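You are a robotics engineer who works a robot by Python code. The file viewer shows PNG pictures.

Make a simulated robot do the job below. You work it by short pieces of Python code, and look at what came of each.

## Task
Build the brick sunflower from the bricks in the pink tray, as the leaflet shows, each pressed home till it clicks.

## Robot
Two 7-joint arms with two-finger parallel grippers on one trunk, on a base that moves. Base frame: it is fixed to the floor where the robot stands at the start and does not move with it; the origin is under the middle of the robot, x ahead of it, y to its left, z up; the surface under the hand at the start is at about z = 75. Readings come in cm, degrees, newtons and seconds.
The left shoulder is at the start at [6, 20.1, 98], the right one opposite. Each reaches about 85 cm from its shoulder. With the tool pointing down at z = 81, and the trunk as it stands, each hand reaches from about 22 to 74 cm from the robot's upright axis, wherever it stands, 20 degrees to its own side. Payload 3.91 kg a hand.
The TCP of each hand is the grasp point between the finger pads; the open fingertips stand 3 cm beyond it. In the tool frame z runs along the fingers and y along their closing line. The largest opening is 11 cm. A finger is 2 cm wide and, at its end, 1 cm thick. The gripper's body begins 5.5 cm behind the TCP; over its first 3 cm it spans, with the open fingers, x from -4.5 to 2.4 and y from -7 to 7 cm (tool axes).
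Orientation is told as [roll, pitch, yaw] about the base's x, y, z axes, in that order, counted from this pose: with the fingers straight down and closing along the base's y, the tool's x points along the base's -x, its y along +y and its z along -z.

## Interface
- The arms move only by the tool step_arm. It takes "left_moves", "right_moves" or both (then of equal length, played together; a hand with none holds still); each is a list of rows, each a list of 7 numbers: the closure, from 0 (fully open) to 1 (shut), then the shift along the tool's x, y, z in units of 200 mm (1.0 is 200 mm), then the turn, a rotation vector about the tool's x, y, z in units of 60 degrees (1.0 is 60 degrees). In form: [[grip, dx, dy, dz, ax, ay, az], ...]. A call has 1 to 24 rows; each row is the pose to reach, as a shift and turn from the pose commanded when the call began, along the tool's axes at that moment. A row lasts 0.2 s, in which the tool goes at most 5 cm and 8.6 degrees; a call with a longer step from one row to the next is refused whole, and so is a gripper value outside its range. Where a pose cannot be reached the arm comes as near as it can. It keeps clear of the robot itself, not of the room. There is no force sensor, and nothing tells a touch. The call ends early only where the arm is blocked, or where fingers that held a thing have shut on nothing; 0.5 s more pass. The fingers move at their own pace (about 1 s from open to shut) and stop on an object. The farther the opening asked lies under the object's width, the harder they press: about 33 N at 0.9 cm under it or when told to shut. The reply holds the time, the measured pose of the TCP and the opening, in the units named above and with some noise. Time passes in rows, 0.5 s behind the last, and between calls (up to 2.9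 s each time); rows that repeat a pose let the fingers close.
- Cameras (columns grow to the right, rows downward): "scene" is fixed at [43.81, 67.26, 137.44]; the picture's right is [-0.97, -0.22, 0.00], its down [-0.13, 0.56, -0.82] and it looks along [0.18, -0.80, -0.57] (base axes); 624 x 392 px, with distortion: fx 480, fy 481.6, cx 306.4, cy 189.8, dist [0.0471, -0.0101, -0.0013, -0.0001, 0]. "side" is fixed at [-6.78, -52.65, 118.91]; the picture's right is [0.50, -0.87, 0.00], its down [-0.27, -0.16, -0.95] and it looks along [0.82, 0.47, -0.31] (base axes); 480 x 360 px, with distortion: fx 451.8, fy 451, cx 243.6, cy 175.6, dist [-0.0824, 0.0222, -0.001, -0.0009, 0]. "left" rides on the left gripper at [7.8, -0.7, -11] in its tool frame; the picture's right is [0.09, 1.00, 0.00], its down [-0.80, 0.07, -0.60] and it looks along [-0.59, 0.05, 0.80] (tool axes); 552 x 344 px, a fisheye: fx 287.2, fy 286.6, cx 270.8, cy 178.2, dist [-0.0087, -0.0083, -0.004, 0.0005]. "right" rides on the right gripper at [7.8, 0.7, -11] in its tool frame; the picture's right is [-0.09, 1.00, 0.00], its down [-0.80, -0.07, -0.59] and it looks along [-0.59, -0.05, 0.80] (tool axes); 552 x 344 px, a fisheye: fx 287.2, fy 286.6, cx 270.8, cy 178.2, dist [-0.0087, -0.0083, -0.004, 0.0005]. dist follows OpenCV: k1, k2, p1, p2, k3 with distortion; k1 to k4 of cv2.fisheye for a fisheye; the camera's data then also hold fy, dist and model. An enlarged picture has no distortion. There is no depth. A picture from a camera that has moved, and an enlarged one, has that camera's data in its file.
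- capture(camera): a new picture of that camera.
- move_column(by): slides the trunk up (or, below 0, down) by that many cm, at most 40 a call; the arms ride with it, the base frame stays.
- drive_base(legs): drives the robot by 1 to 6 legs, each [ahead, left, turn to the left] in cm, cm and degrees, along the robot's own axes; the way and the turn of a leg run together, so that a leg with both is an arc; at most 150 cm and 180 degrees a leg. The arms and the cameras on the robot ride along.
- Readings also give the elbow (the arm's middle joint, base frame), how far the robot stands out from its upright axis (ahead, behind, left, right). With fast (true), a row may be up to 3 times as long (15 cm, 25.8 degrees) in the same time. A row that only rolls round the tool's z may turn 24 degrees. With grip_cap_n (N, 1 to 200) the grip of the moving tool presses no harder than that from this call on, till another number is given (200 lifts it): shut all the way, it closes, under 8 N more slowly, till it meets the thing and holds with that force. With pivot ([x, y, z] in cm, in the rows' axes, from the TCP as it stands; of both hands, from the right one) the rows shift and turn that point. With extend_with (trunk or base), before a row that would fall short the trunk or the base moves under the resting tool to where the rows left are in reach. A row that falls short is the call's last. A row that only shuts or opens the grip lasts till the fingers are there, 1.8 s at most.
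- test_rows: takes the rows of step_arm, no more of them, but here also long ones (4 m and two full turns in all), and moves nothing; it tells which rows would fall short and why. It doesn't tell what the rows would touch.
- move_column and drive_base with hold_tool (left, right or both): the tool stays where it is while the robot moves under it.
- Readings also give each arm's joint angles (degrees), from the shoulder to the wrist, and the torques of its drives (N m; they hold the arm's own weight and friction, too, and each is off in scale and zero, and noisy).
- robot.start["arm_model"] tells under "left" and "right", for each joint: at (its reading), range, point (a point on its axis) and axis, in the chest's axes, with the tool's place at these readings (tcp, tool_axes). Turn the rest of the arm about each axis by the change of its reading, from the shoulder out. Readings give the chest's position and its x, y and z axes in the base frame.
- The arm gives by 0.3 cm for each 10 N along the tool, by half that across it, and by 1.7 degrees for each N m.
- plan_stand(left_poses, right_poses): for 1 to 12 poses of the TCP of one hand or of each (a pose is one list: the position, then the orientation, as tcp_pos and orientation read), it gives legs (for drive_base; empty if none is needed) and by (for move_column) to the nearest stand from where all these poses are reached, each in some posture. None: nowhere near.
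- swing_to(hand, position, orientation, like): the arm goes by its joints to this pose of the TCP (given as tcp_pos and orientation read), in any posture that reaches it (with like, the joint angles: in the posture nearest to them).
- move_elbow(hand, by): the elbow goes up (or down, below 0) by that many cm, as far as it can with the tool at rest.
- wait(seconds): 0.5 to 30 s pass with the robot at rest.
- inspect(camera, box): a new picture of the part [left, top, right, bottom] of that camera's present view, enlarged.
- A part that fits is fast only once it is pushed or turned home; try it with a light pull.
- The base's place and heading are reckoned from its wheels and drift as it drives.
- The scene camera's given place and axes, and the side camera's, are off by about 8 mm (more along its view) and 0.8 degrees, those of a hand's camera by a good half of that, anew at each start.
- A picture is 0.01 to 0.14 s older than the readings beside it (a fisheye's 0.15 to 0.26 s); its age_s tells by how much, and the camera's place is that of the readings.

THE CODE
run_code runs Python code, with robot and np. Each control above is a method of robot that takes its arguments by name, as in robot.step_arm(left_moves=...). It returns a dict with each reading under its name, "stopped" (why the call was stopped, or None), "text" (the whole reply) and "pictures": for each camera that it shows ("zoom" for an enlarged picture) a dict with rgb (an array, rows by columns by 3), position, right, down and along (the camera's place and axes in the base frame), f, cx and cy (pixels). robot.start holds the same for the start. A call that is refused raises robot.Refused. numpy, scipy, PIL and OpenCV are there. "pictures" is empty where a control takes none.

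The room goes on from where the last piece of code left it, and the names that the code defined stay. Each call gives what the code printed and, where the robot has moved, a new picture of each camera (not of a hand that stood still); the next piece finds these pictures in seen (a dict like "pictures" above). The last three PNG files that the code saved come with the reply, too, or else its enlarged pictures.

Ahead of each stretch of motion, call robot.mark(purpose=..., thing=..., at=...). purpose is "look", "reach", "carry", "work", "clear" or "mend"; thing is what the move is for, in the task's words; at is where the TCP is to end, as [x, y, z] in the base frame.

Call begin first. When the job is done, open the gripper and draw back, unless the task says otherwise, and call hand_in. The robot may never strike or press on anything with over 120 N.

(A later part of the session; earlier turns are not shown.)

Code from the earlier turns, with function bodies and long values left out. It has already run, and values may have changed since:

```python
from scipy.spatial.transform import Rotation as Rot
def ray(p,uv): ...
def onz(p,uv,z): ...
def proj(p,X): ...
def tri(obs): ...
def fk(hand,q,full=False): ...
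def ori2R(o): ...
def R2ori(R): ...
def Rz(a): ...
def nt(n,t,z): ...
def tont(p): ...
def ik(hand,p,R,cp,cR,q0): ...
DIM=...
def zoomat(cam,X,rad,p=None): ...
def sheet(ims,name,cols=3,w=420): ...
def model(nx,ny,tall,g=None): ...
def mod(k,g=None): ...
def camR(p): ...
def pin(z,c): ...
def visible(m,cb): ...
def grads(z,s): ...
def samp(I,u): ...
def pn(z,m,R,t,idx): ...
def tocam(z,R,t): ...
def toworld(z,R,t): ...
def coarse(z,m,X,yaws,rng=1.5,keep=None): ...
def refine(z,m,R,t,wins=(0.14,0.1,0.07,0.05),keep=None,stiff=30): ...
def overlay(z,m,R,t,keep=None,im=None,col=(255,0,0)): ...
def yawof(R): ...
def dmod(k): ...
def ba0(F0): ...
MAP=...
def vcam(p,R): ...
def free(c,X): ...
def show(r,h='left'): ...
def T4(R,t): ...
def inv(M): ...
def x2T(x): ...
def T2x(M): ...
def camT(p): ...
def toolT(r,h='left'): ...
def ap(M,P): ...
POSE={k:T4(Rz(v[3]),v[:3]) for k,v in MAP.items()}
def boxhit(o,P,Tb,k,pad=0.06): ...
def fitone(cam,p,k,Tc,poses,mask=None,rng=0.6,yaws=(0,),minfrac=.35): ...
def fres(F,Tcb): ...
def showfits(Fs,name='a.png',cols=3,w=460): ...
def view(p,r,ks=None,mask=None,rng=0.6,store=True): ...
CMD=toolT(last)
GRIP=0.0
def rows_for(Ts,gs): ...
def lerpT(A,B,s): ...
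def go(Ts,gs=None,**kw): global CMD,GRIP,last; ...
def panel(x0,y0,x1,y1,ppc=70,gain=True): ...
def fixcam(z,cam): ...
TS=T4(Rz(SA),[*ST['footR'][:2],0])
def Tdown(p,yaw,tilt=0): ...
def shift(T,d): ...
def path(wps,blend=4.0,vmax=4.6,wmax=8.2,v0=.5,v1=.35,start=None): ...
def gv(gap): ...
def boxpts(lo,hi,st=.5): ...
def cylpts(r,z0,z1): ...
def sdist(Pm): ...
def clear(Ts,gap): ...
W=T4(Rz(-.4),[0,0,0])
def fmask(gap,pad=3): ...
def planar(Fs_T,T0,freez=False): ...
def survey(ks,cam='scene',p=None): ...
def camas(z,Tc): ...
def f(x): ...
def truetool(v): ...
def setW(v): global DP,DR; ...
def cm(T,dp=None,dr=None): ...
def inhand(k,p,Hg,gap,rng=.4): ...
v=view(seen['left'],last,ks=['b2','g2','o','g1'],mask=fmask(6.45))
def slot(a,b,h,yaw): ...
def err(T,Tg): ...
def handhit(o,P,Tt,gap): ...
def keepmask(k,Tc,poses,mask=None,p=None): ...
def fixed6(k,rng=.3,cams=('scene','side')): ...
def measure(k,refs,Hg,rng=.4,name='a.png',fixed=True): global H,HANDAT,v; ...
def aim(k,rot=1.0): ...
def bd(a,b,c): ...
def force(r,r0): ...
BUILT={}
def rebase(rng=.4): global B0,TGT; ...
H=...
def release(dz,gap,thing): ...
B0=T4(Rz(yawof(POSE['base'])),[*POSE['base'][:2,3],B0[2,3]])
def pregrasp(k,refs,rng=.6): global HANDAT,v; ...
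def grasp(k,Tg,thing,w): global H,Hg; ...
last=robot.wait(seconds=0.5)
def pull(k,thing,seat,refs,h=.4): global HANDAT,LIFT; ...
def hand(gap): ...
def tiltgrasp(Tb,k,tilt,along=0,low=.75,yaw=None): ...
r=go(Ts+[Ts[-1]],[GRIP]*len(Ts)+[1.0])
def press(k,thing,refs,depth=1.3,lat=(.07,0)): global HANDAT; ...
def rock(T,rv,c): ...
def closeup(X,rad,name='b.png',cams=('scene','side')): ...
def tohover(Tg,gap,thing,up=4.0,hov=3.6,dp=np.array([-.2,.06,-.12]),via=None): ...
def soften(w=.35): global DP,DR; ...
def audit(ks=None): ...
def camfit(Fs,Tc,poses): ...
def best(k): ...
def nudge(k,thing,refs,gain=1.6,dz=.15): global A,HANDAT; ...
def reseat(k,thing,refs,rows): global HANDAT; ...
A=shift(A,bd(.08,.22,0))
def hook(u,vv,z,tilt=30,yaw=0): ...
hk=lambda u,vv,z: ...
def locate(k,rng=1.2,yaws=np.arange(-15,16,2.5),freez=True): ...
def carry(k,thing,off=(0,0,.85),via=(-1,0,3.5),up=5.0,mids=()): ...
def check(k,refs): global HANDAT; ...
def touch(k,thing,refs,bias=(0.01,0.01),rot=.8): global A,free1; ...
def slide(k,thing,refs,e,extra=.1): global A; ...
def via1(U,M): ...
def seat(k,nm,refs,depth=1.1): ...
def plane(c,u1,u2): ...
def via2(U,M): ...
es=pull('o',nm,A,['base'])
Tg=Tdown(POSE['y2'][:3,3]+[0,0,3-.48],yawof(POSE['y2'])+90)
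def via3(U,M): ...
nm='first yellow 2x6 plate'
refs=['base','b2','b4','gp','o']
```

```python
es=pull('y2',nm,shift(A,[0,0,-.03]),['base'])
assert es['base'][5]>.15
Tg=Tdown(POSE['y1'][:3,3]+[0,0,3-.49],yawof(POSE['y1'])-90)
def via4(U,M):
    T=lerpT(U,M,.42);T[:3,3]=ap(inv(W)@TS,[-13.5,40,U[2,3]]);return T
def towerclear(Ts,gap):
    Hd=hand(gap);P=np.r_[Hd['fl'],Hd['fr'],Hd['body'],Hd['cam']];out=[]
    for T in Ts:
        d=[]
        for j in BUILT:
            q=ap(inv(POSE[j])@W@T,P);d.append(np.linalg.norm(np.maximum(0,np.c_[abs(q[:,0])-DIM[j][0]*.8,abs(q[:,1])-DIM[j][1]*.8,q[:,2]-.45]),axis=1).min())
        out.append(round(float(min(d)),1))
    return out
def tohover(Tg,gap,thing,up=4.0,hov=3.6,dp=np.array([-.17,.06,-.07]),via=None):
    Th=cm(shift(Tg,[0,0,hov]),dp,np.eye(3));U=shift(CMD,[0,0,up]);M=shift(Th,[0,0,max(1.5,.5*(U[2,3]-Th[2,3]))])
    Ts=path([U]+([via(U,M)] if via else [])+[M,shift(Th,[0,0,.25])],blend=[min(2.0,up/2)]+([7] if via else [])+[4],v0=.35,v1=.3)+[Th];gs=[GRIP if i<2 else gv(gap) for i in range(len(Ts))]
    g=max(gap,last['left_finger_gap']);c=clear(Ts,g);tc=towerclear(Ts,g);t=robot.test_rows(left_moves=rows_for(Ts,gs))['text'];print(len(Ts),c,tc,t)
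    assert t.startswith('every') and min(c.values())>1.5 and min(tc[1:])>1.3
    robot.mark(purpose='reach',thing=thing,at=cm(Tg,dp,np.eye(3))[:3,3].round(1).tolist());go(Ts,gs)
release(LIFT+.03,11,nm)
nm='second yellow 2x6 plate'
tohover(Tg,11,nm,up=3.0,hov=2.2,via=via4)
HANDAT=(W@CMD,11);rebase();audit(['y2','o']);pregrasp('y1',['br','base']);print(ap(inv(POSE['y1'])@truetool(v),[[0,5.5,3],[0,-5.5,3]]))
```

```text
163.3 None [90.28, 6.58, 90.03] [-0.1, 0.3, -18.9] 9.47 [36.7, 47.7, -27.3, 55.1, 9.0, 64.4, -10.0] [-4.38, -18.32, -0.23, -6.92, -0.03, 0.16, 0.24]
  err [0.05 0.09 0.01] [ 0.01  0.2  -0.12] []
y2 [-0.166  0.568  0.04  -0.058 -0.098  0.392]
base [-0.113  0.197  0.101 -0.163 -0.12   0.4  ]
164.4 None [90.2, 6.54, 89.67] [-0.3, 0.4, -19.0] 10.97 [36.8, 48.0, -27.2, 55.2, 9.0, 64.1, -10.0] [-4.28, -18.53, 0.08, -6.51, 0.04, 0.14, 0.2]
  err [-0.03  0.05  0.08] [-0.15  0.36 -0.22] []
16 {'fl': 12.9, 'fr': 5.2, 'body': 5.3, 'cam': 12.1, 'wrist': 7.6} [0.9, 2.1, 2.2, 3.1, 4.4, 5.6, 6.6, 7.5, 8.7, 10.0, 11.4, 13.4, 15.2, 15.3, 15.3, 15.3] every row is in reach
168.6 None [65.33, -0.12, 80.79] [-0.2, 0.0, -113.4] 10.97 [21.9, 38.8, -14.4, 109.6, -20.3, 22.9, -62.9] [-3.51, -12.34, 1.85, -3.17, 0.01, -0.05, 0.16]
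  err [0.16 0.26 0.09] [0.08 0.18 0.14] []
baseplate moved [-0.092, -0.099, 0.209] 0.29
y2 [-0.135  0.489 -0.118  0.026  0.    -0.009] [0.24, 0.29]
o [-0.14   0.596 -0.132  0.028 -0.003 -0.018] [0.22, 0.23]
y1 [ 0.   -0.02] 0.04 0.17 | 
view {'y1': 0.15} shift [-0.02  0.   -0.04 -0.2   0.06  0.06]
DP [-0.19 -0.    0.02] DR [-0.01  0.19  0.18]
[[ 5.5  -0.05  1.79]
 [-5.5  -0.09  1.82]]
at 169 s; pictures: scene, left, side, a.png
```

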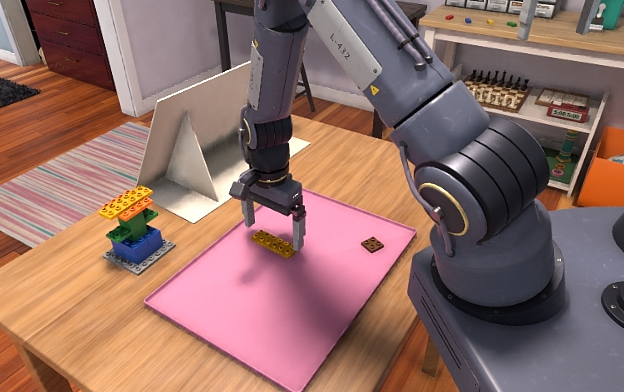

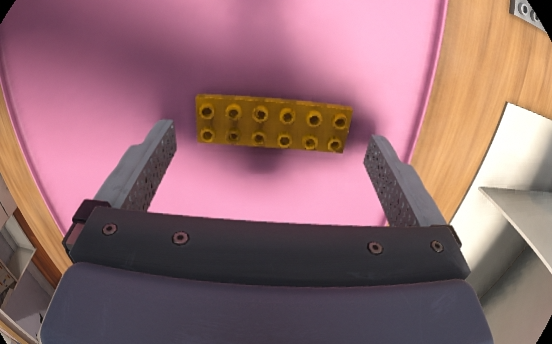

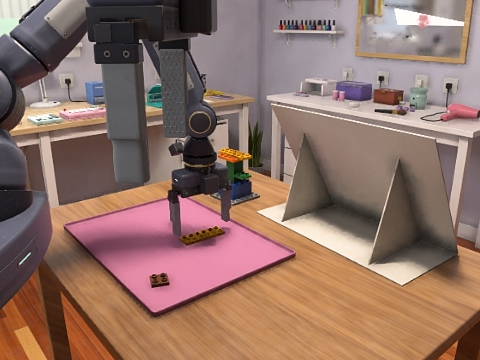

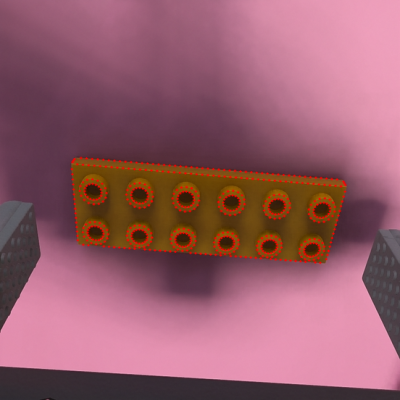

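```python
audit(['base','b2','gp','g1','g3'])
soften(.8);grasp('y1',Tg,nm,9.5)
assert H[2,3]<2.72
TGT=slot(0,0,12.16,0);DPB=np.array([-.16,.12,-.1])
carry('y1',nm,up=(0,2,12),via=(-1,0,3.2),mids=[(-11,43,93.8)])
refs=['b2','gp','o','y2'];measure('y1',refs,H)
ok=seat('y1',nm,refs,1.45)
```

```text
base [ 0.047 -0.031 -0.059 -0.018  0.006 -0.002] [0.24, 0.24]
b2 [ 0.093 -0.405 -0.083  0.047 -0.049 -0.047] [0.22]
gp [ 0.116  0.239 -0.102 -0.004 -0.004 -0.005] [0.25, 0.47]
171.0 None [65.38, -0.39, 78.62] [-0.2, 0.2, -113.7] 9.47 [22.7, 42.5, -14.6, 108.3, -20.8, 20.4, -62.8] [-3.71, -12.69, 1.53, -2.48, 0.01, 0.01, 0.22]
  err [ 0.19 -0.06  0.19] [ 0.25  0.27 -0.  ] []
in hand [-0.1  -0.02  2.54] change [-0.1  -0.02  0.03] [-0.27  0.34 -0.07] 0.26
tool yaw [  -0.06   -0.26 -108.82]
14 {'fl': 9.9, 'fr': 12.5, 'body': 7.4, 'cam': 18.6, 'wrist': 7.8} every row is in reach
load clearance 2.11
174.1 None [90.36, 6.81, 91.28] [-0.2, -0.4, -108.6] 9.47 [44.7, 44.6, -9.1, 54.9, -6.4, 65.6, -92.5] [-3.52, -18.05, 1.29, -6.24, 0.01, -0.02, 0.16]
  err [0.13 0.17 0.1 ] [-0.08  0.18  0.21] []
in hand [-0.09 -0.02  2.54] change [ 0.01  0.   -0.  ] [-0.01 -0.31 -0.04] 0.26
view {'b2': 0.32, 'gp': 0.18, 'o': 0.27, 'y2': 0.21} shift [ 0.02  0.12 -0.04 -0.16 -0.02  0.16]
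DP [-0.15  0.14 -0.  ] DR [-0.04  0.06  0.27]
hand cam: [-0.299 -0.171  0.262  0.008  0.028  0.949]
fixed   : [0.011 0.056 0.222 0.044 0.067 0.987]
readings: [-0.349 -0.088  0.184  0.199  0.128  1.069]
[-0.23 -0.06  0.18  0.03  0.05  0.98]
175.4 None [90.29, 6.85, 90.76] [-0.2, -0.3, -108.6] 9.47 [44.9, 45.3, -9.1, 54.9, -6.4, 64.9, -92.5] [-2.84, -16.23, 1.45, -5.12, 0.07, -0.22, 0.12]
  err [0.09 0.25 0.41] [-0.18  0.16  0.36] []
force [-0.76  0.21  4.32]
baseplate moved [-0.0, 0.028, 0.206] 0.31
in hand [-0.09 -0.02  2.54] change [-0. -0.  0.] [-0.01  0.03  0.01] 0.25
view {'b2': 0.37, 'gp': 0.22, 'o': 0.24, 'y2': 0.19} shift [-0.06  0.1   0.13 -0.19 -0.1   0.17]
DP [-0.13  0.15  0.14] DR [-0.19  0.1   0.33]
hand cam: [-0.239 -0.146 -0.044  0.01  -0.024  0.255]
fixed   : [0.177 0.065 0.041 0.056 0.007 0.291]
readings: [-0.219 -0.034 -0.005  0.178  0.079  0.482]
176.4 None [90.27, 6.76, 90.36] [0.0, -0.3, -108.6] 9.48 [45.1, 45.9, -9.0, 54.7, -6.5, 64.2, -92.4] [-1.58, -3.56, 1.15, 1.11, 0.16, -0.7, 0.25]
  err [0.17 0.13 1.61] [-0.24 -0.03  0.36] []
force [-2.83  1.06 27.96]
baseplate moved [-0.005, -0.001, 0.0] 0.28
in hand [-0.09 -0.01  2.5 ] change [ 0.    0.01 -0.04] [ 0.44 -0.2   0.01] 0.25
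view {'b2': 0.33, 'gp': 0.15, 'o': 0.2, 'y2': 0.15} shift [ 0.04  0.09  0.13 -0.27  0.01  0.12]
DP [-0.06  0.13  1.4 ] DR [-0.28 -0.24  0.4 ]
hand cam: [-0.411 -0.057  0.012  0.009 -0.021 -0.044]
fixed   : [-0.552  0.256  0.076  0.099 -0.019 -0.042]
readings: [-0.452  0.125  0.019  0.234  0.057  0.11 ]
pressed
at 176 s; pictures: scene, left, side, a.png, b.png
```

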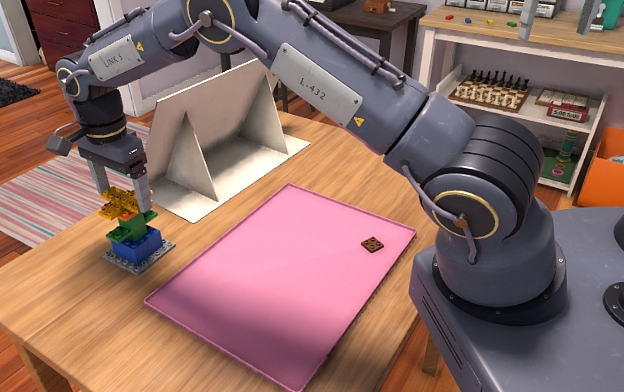

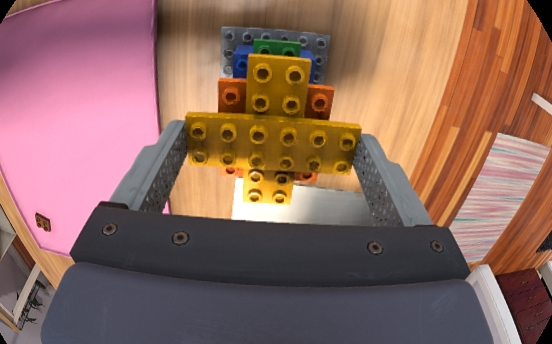

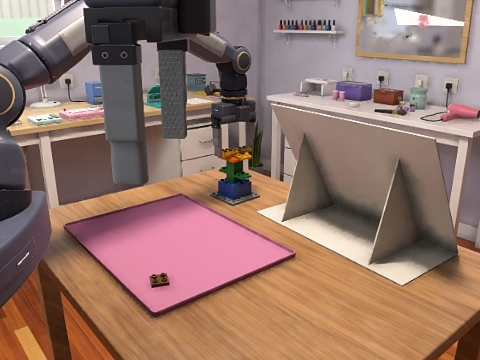

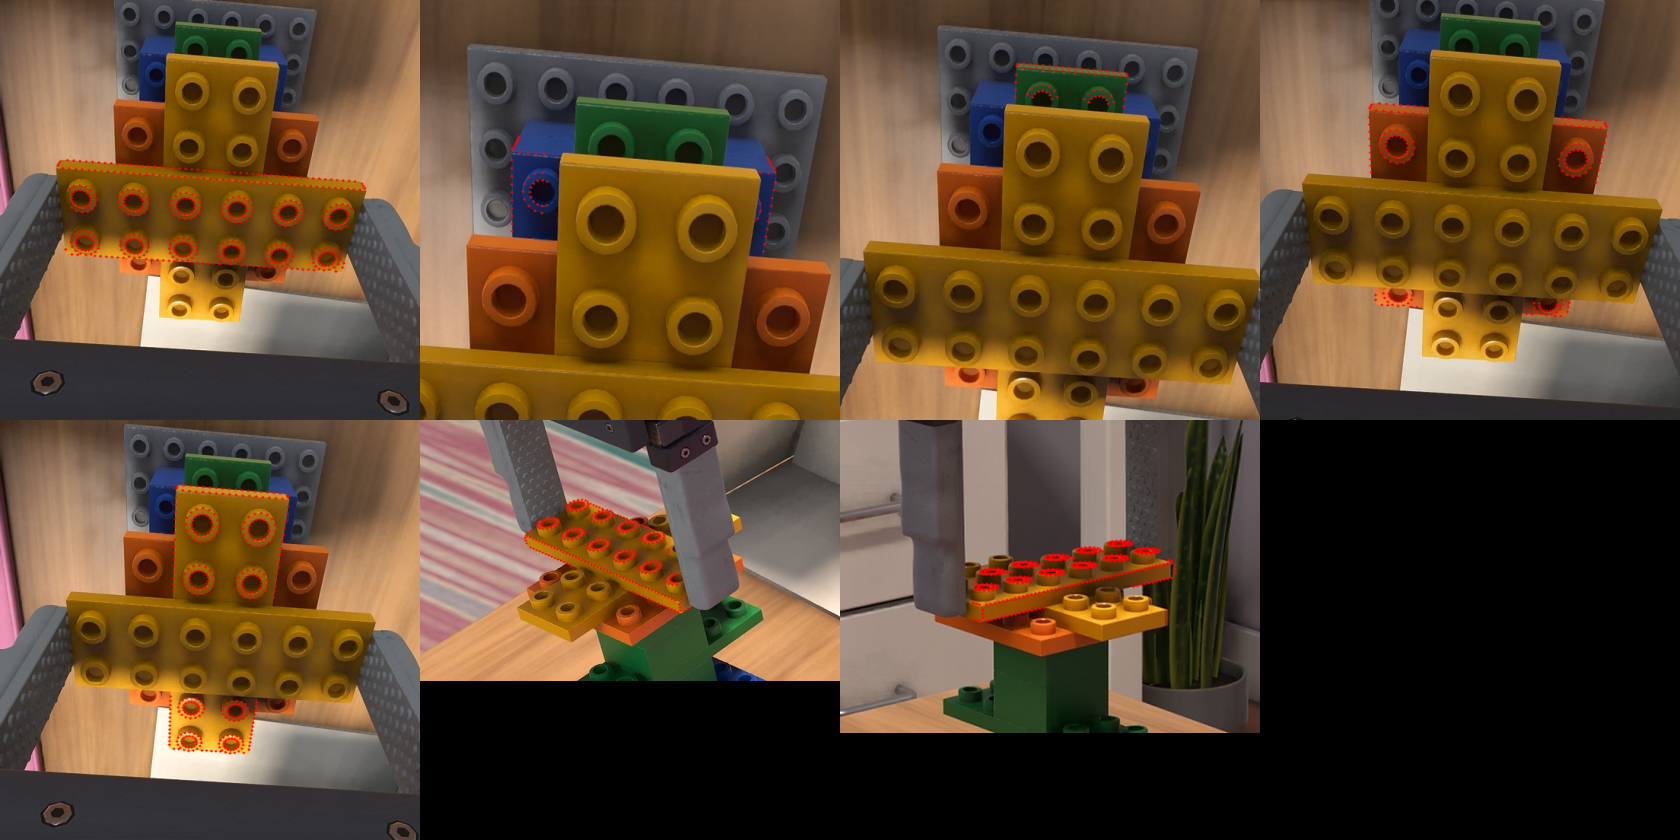

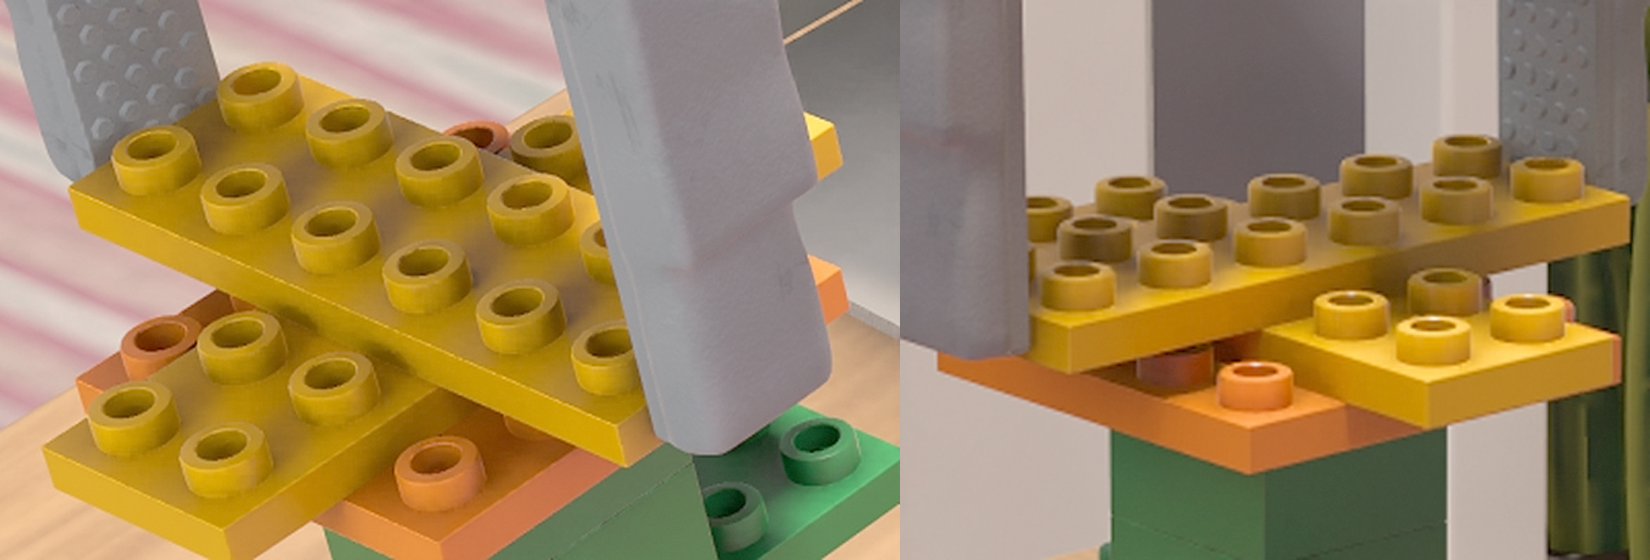

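```python
es=pull('y1',nm,shift(A,[0,0,-.04]),['base'])
assert es['base'][5]>.15
Tg=Tdown(POSE['br'][:3,3]+[0,0,3-.48],yawof(POSE['br']))
t=robot.test_rows(left_moves=rows_for([shift(CMD,[0,0,4]),inv(W)@shift(Tg,[0,0,8]),inv(W)@shift(Tg,[0,0,-.3])],[gv(5)]*3))['text'];print(t);assert t.startswith('every')
release(LIFT+.03,11,nm)
nm='brown 2x2 plate'
def via5(U,M):
    T=lerpT(U,M,.4);T[:3,3]=ap(inv(W)@TS,[-15,38,U[2,3]]);return T
tohover(Tg,5.0,nm,up=3.8,hov=2.2,via=via5)
HANDAT=(W@CMD,5);rebase();audit(['y1','y2','o','gp']);pregrasp('br',[]);print(ap(inv(POSE['br'])@truetool(v),[[0,2.5,3],[0,-2.5,3]]))
```

```text
178.0 None [90.12, 6.67, 90.61] [-0.3, -0.3, -108.7] 9.47 [44.8, 45.0, -9.0, 55.5, -6.6, 64.6, -92.3] [-4.34, -19.48, 1.14, -6.41, -0.07, 0.03, 0.22]
  err [-0.08  0.07  0.05] [-0.14  0.26  0.26] []
y1 [ 0.07   0.598 -0.005 -0.026 -0.112  0.29 ]
base [-0.008  0.087  0.011 -0.121 -0.13   0.294]
every row is in reach
179.2 None [90.18, 6.67, 90.25] [-0.3, -0.3, -109.0] 10.97 [44.9, 45.4, -8.9, 55.2, -6.6, 64.5, -92.8] [-3.39, -18.19, 1.43, -6.63, 0.06, 0.07, 0.18]
  err [-0.02  0.07  0.01] [-0.14  0.26 -0.04] []
16 {'fl': 9.4, 'fr': 12.5, 'body': 6.7, 'cam': 18.3, 'wrist': 8.0} [0.8, 2.8, 2.9, 2.9, 3.7, 7.1, 10.9, 14.7, 18.6, 22.7, 27.0, 31.2, 33.4, 33.4, 33.4, 33.4] every row is in reach
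182.9 None [46.22, -4.16, 81.22] [0.0, -0.2, -42.2] 5.02 [-17.6, 45.9, -26.5, 130.0, -11.4, 6.6, 32.3] [-3.78, -10.25, 1.05, -1.24, -0.02, 0.11, 0.17]
  err [-0.17  0.01  0.51] [-0.13 -0.15 -0.06] []
baseplate moved [-0.131, -0.042, -0.393] 0.29
y1 [-0.184  0.356 -0.064  0.031  0.003 -0.009] [0.24, 0.28]
y2 [-0.186  0.162 -0.089  0.026 -0.001 -0.011] [0.24, 0.28]
o [-0.154  0.268 -0.028  0.034 -0.008 -0.018] [0.23, 0.18]
gp [ 0.063  0.215 -0.08  -0.003 -0.    -0.003] [0.25, 0.31]
br [-0.    0.01] 0.07 0.22 | 
view {'br': 0.33} shift [ 0.01  0.01 -0.   -0.16 -0.06  0.06]
DP [-0.27 -0.13  0.16] DR [-0.22 -0.04  0.04]
[[ 0.06  2.28  1.95]
 [ 0.06 -2.72  1.96]]
at 183 s; pictures: scene, left, side, a.png
```

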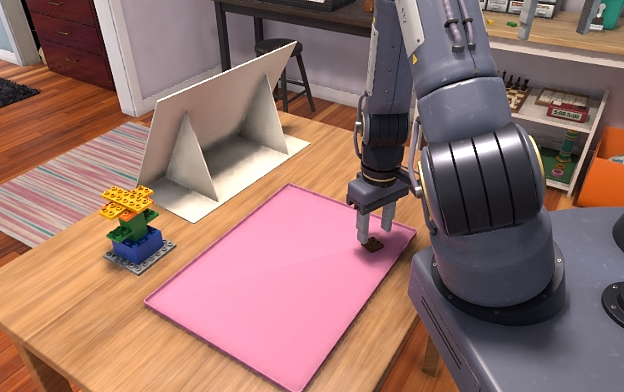

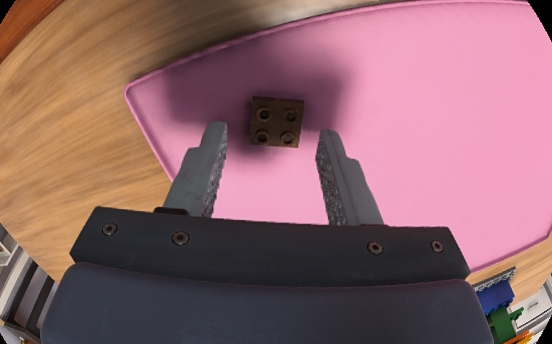

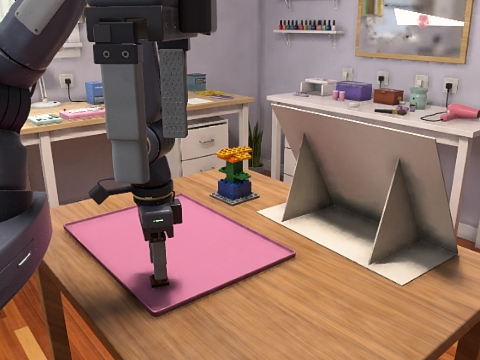

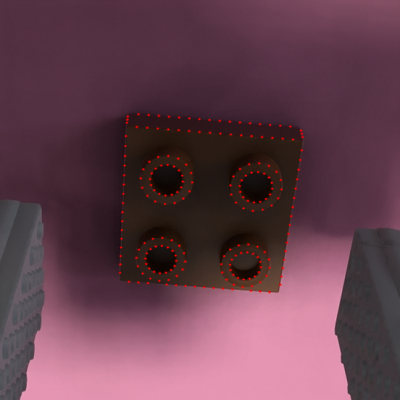

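```python
DP=np.array([-.2,-.06,.1]);DR=Rot.from_rotvec(np.radians([-.05,.1,.05])).as_matrix()
Ts=path([cm(Tg)],vmax=2.0,v1=.25)
robot.mark(purpose='reach',thing=nm,at=Ts[-1][:3,3].round(1).tolist());go(Ts)
pregrasp('br',[],.4);q=ap(inv(POSE['br'])@truetool(v),[0,0,3]);print(q)
assert -.62<q[2]<-.33 and abs(q[0])<.35
r=go([CMD],[1.0]);assert abs(r['left_finger_gap']-3.1)<.3
H,Fh=inhand('br',robot.capture(camera='left')['pictures']['left'],inv(Tg)@POSE['br'],r['left_finger_gap'])
assert H[2,3]<2.72
TGT=slot(0,0,12.80,0);DPB=np.array([-.1,.17,-.02])
carry('br',nm,up=(2,0,11),via=(-1,0,3.2),mids=[(-12,41,94)])
refs=['base','gp','o','y2','y1'];measure('br',refs,H)
```

```text
184.6 None [46.5, -3.87, 78.54] [-0.1, -0.1, -42.1] 5.02 [-14.6, 51.1, -25.5, 128.9, -11.4, 2.1, 31.9] [-3.64, -10.38, 0.74, -0.8, -0.05, -0.03, 0.15]
  err [0.08 0.18 0.2 ] [-0.19  0.09  0.09] []
br [-0.    0.01] 0.09 0.23 | 
view {'br': 0.27} shift [-0.02  0.01 -0.01 -0.12 -0.14  0.13]
DP [-0.19  0.03 -0.04] DR [-0.2   0.    0.06]
[-0.05  0.07 -0.62]
Traceback (most recent call last):
  File "code78", line 6, in <module>
    assert -.62<q[2]<-.33 and abs(q[0])<.35
           ^^^^^^^^^^^^^^^^^^^^^^^^^^^^^^^^
AssertionError
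at 185 s; pictures: scene, left, side, a.png
```

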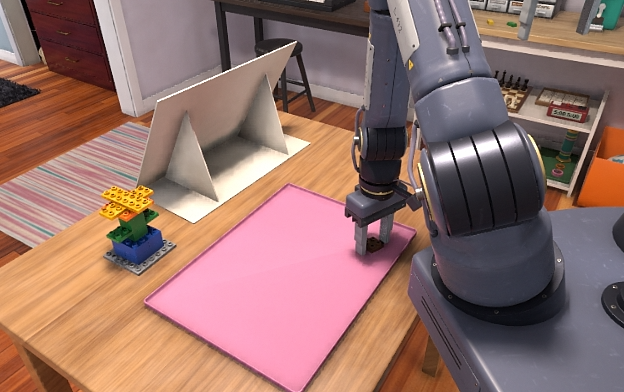

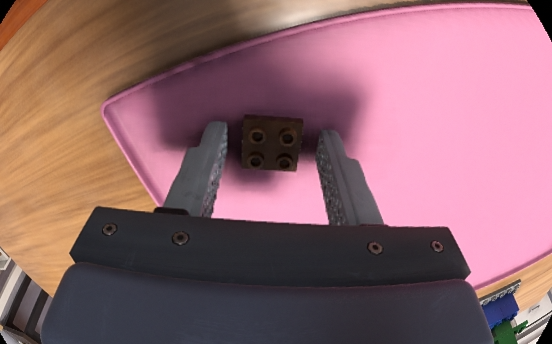

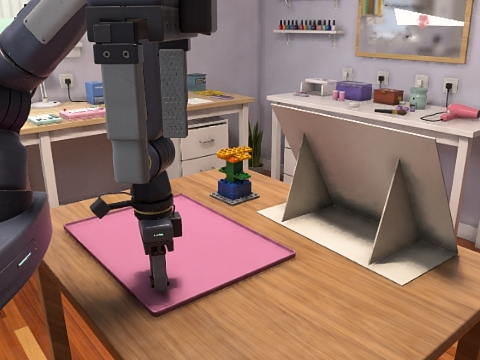

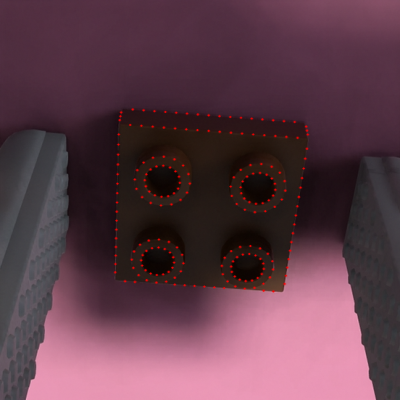

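```python
T=shift(CMD,[0,0,.13]);r=go([T,T],[GRIP,1.0]);assert abs(r['left_finger_gap']-3.1)<.3
H,Fh=inhand('br',robot.capture(camera='left')['pictures']['left'],inv(Tg)@POSE['br'],r['left_finger_gap'])
assert H[2,3]<2.72
TGT=slot(0,0,12.80,0);DPB=np.array([-.1,.17,-.02])
carry('br',nm,up=(2,0,11),via=(-1,0,3.2),mids=[(-12,41,94)])
refs=['base','gp','o','y2','y1'];measure('br',refs,H)
```

```text
185.7 None [46.45, -3.95, 78.66] [0.0, 0.0, -42.1] 3.09 [-14.6, 50.7, -25.5, 128.8, -11.4, 2.7, 31.8] [-3.91, -10.11, 1.09, -1.02, 0.03, 0.12, 0.2]
  err [0.03 0.1  0.19] [-0.05  0.1   0.09] []
in hand [ 0.02 -0.02  2.52] change [ 0.02 -0.02  0.  ] [0.02 0.05 0.09] 0.4
tool yaw [  0.1   -0.26 -18.84]
18 {'fl': 13.0, 'fr': 8.6, 'body': 5.7, 'cam': 12.3, 'wrist': 7.9} every row is in reach
load clearance 2.08
190.4 None [90.0, 6.67, 91.81] [-0.2, -0.2, -18.9] 3.09 [35.7, 45.4, -27.4, 56.4, 8.2, 65.0, -9.6] [-4.66, -18.29, -0.1, -6.19, -0.01, 0.07, 0.26]
  err [0.01 0.14 0.09] [-0.26  0.15 -0.06] []
in hand [ 0.01 -0.01  2.56] change [-0.01  0.    0.03] [-0.03 -0.08 -0.01] 0.36
view {'base': 0.33, 'o': 0.19, 'y2': 0.24, 'y1': 0.27} shift [-0.26 -0.16 -0.14 -0.04 -0.24 -0.03]
DP [-0.14  0.14 -0.16] DR [-0.45 -0.01  0.08]
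hand cam: [-0.321 -0.448  0.047  0.003 -0.053  0.682]
fixed   : [ 0.048 -0.137  0.367  0.013 -0.112  0.722]
readings: [-0.163 -0.196 -0.036  0.139  0.024  0.844]
at 190 s; pictures: scene, left, side, a.png
```

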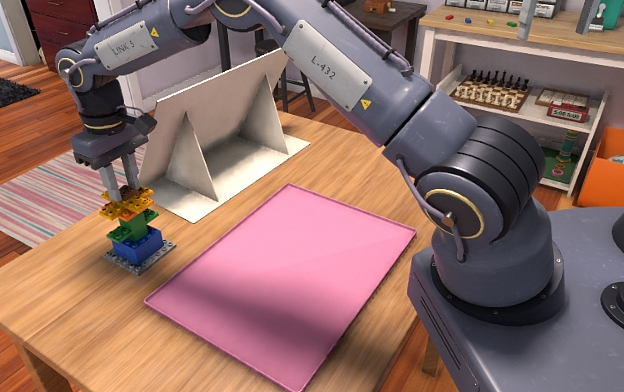

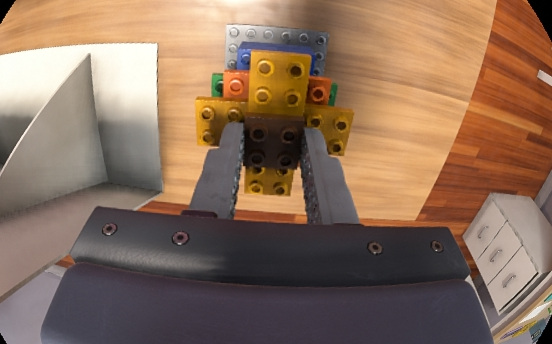

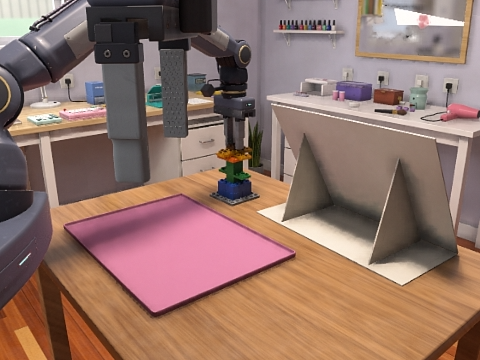

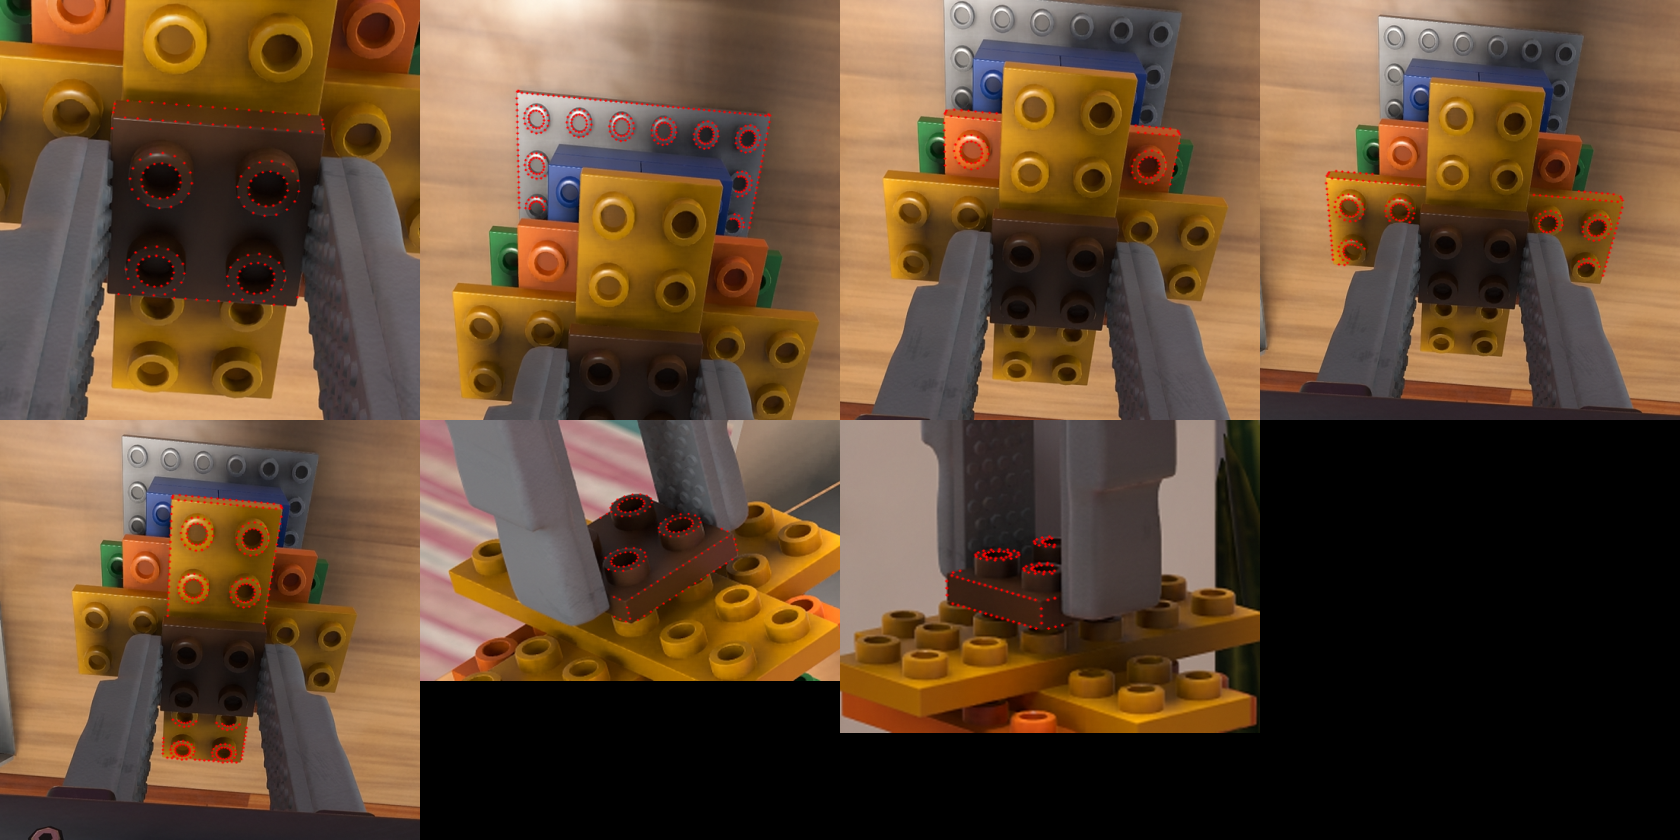

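```python
ok,e=touch('br',nm,refs,bias=(.025,0))
if not ok and np.hypot(e[3]-.03,e[4])>.05: ok,e=slide('br',nm,refs,e)
ok=ok or (e[5]<.35 and np.hypot(e[3]-.03,e[4])<.06)
if ok: e=press('br',nm,refs,1.35,(.11,0))
closeup(TGT[:3,3]-[0,0,.6],3.6);print(ok)
```

```text
[-0.17 -0.25  0.11  0.01 -0.09  0.71]
191.7 None [90.02, 6.67, 91.34] [0.3, 0.2, -18.9] 3.09 [35.8, 46.2, -27.5, 55.9, 8.0, 65.1, -9.3] [-4.03, -15.9, 0.39, -6.13, 0.16, -0.11, 0.23]
  err [-0.02  0.07  0.18] [0.15 0.23 0.03] []
force [-1.07  0.49  3.34]
baseplate moved [-0.063, 0.003, 0.119] 0.33
in hand [ 0.01 -0.02  2.55] change [-0. -0. -0.] [ 0.12 -0.09  0.08] 0.38
view {'base': 0.34, 'o': 0.21, 'y2': 0.24, 'y1': 0.24} shift [-0.29 -0.15 -0.08  0.05 -0.22  0.03]
DP [-0.21  0.12  0.05] DR [-0.12 -0.05  0.12]
hand cam: [ 0.018 -0.259 -0.206  0.018 -0.001  0.324]
fixed   : [ 0.439 -0.121  0.245  0.049 -0.006  0.303]
readings: [ 0.172  0.066 -0.239  0.154  0.015  0.447]
192.7 None [89.9, 6.76, 91.0] [0.2, -0.5, -18.8] 3.09 [36.0, 46.2, -27.3, 56.6, 8.2, 63.6, -9.5] [-1.99, -4.56, 1.19, 1.36, 0.05, 0.25, 0.22]
  err [0.   0.12 1.34] [-0.17 -0.4   0.13] []
force [ 0.44  0.61 25.79]
baseplate moved [-0.014, -0.005, -0.067] 0.26
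in hand [ 0.01 -0.01  2.53] change [-0.    0.   -0.02] [ 0.13  0.48 -0.17] 0.37
view {'base': 0.37, 'o': 0.21, 'y2': 0.21, 'y1': 0.2} shift [-0.01 -0.13 -0.05  0.07 -0.15  0.01]
DP [-0.1   0.09  1.18] DR [-0.41 -0.41  0.08]
hand cam: [-0.269 -0.22   0.001  0.015  0.004 -0.021]
fixed   : [ 0.193 -0.31   0.524  0.029 -0.01  -0.033]
readings: [-0.092 -0.168  0.042  0.117  0.024  0.108]
True
at 193 s; pictures: scene, left, side, a.png, b.png
```

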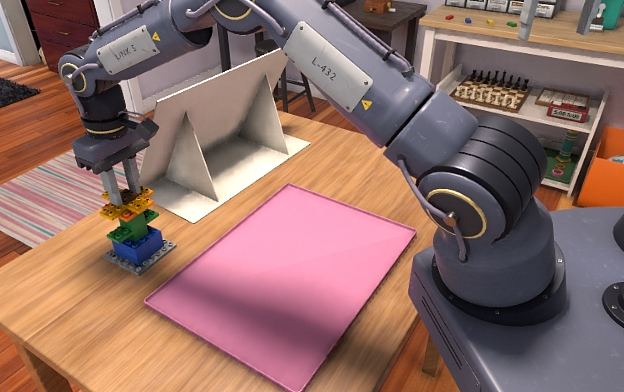

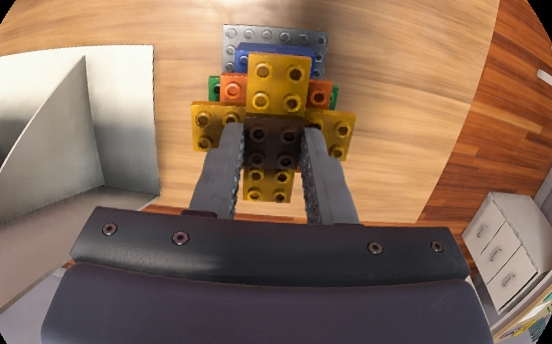

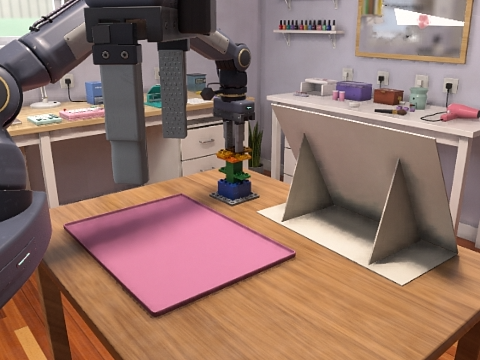

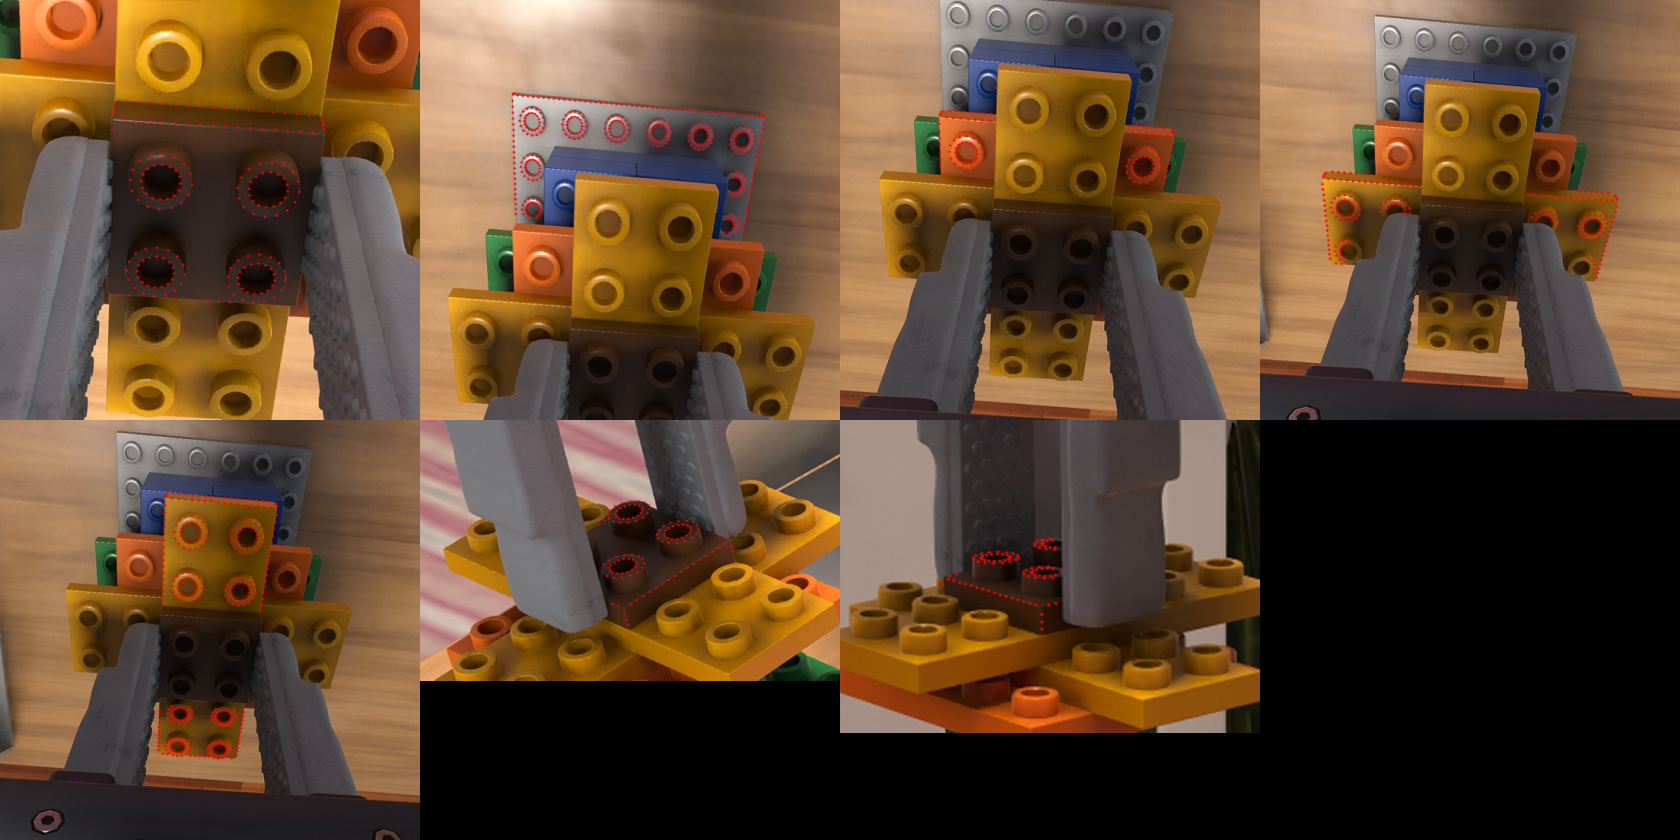

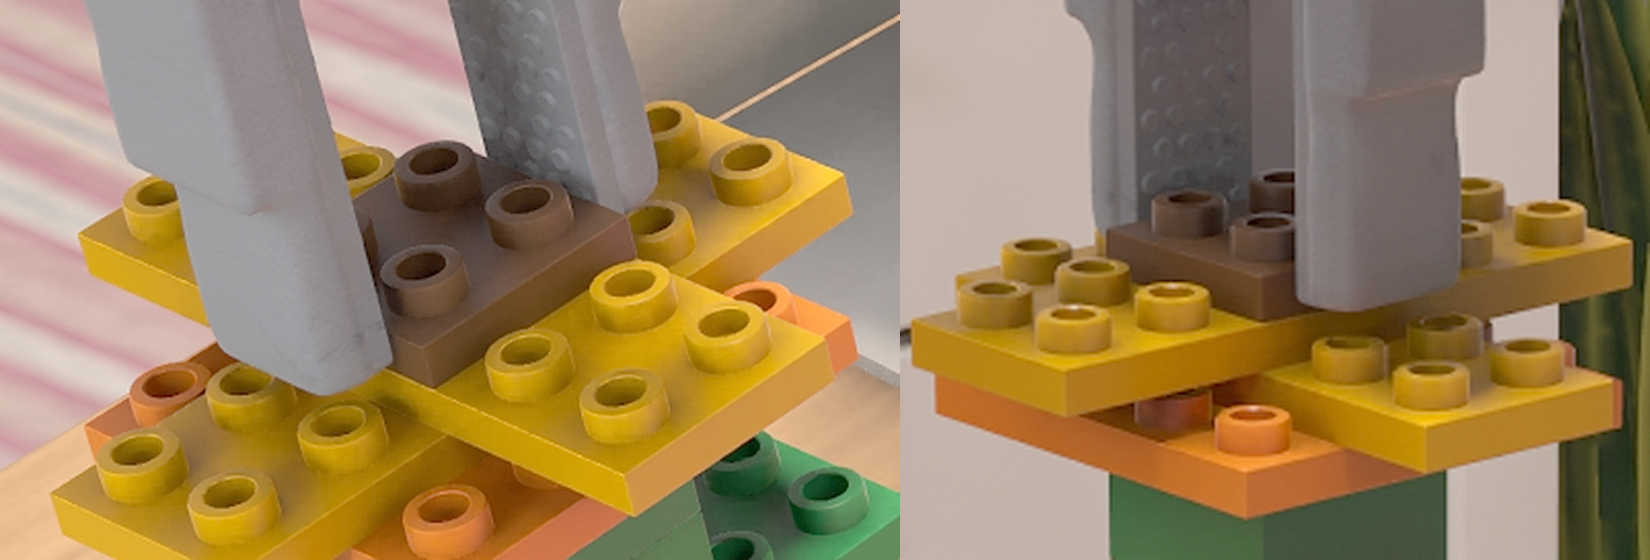

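```python
es=pull('br',nm,shift(A,[0,0,-.03]),['base'])
assert es['base'][5]>.15 and abs(es['base'][5]-es['br'][5])<.06
release(LIFT+.03,6.0,nm)
U=shift(CMD,[0,0,6]);Te=inv(W)@Tdown(ap(TS,[-17,45,102]),-19.5)
Ts=path([U,Te],blend=3,v0=.35);gs=[GRIP,GRIP]+[0.0]*(len(Ts)-2)
c=clear(Ts,11);t=robot.test_rows(left_moves=rows_for(Ts,gs))['text'];print(c,towerclear(Ts,6),t);assert t.startswith('every') and min(c.values())>2
robot.mark(purpose='clear',thing='brick sunflower',at=Te[:3,3].round(1).tolist());go(Ts,gs)
HANDAT=(W@CMD,11);rebase();audit()
print('baseplate from start',T2x(inv(T4(Rz(MAP['base'][3]),MAP['base'][:3]))@B0))
closeup(B0[:3,3]+[0,0,6.3],8.5,'a.png');closeup(B0[:3,3]+[0,0,3.6],4.6,'b.png');closeup(B0[:3,3]+[0,0,10.3],4.2,'c.png')
```

```text
193.6 None [90.01, 6.73, 91.36] [0.3, 0.3, -18.9] 3.04 [35.9, 46.0, -27.4, 56.0, 7.9, 65.1, -9.4] [-4.35, -19.03, -0.18, -6.8, 0.04, 0.03, 0.18]
  err [-0.03  0.13 -0.02] [0.19 0.32 0.03] []
br [0.241 0.435 0.425 0.076 0.018 0.301]
base [ 0.098  0.123  0.074 -0.052  0.031  0.309]
194.8 None [90.17, 6.66, 91.06] [0.3, 0.4, -18.9] 5.97 [36.0, 46.4, -27.3, 55.8, 8.0, 64.9, -9.4] [-4.23, -17.43, 0.01, -6.89, 0.0, 0.14, 0.22]
  err [0.13 0.06 0.02] [0.22 0.42 0.03] []
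{'fl': 17.3, 'fr': 4.7, 'body': 5.9, 'cam': 12.5, 'wrist': 8.1} [1.5, 3.7, 6.1, 7.8, 9.8, 12.8, 15.1, 16.3] every row is in reach
197.4 None [73.1, 13.55, 102.24] [0.2, 0.2, -18.9] 11.03 [18.4, 7.7, -33.5, 99.5, -9.7, 58.7, -1.3] [-1.47, -7.25, 1.51, -6.27, 0.1, 0.18, 0.16]
  err [0.04 0.27 0.24] [0.25 0.12 0.2 ] []
baseplate moved [0.039, -0.002, 0.09] 0.4
base [ 0.027 -0.038  0.005 -0.018  0.012 -0.003] [0.23, 0.26]
b4 [ 0.225 -0.133  0.167 -0.009  0.012 -0.019] [0.24, 0.44]
b2 [-0.137 -0.159  0.047 -0.012 -0.007  0.005] [0.35, 0.41]
gp [ 0.118  0.235 -0.035 -0.007  0.006 -0.005] [0.24, 0.3]
g1 [0. 0. 0. 0. 0. 0.] [nan]
o [ 0.023  0.563  0.     0.029 -0.006 -0.013] [0.23, 0.23]
y2 [-0.073  0.417 -0.074  0.034 -0.007 -0.014] [0.24, 0.33]
y1 [-0.103  0.711 -0.067  0.042 -0.006 -0.012] [0.24, 0.24]
br [-0.064  0.654 -0.197  0.053 -0.002 -0.023] [0.24, 0.4]
baseplate from start [ 0.    0.    0.37 -0.    0.21  0.  ]
at 197 s; pictures: scene, left, side, a.png, b.png, c.png
```

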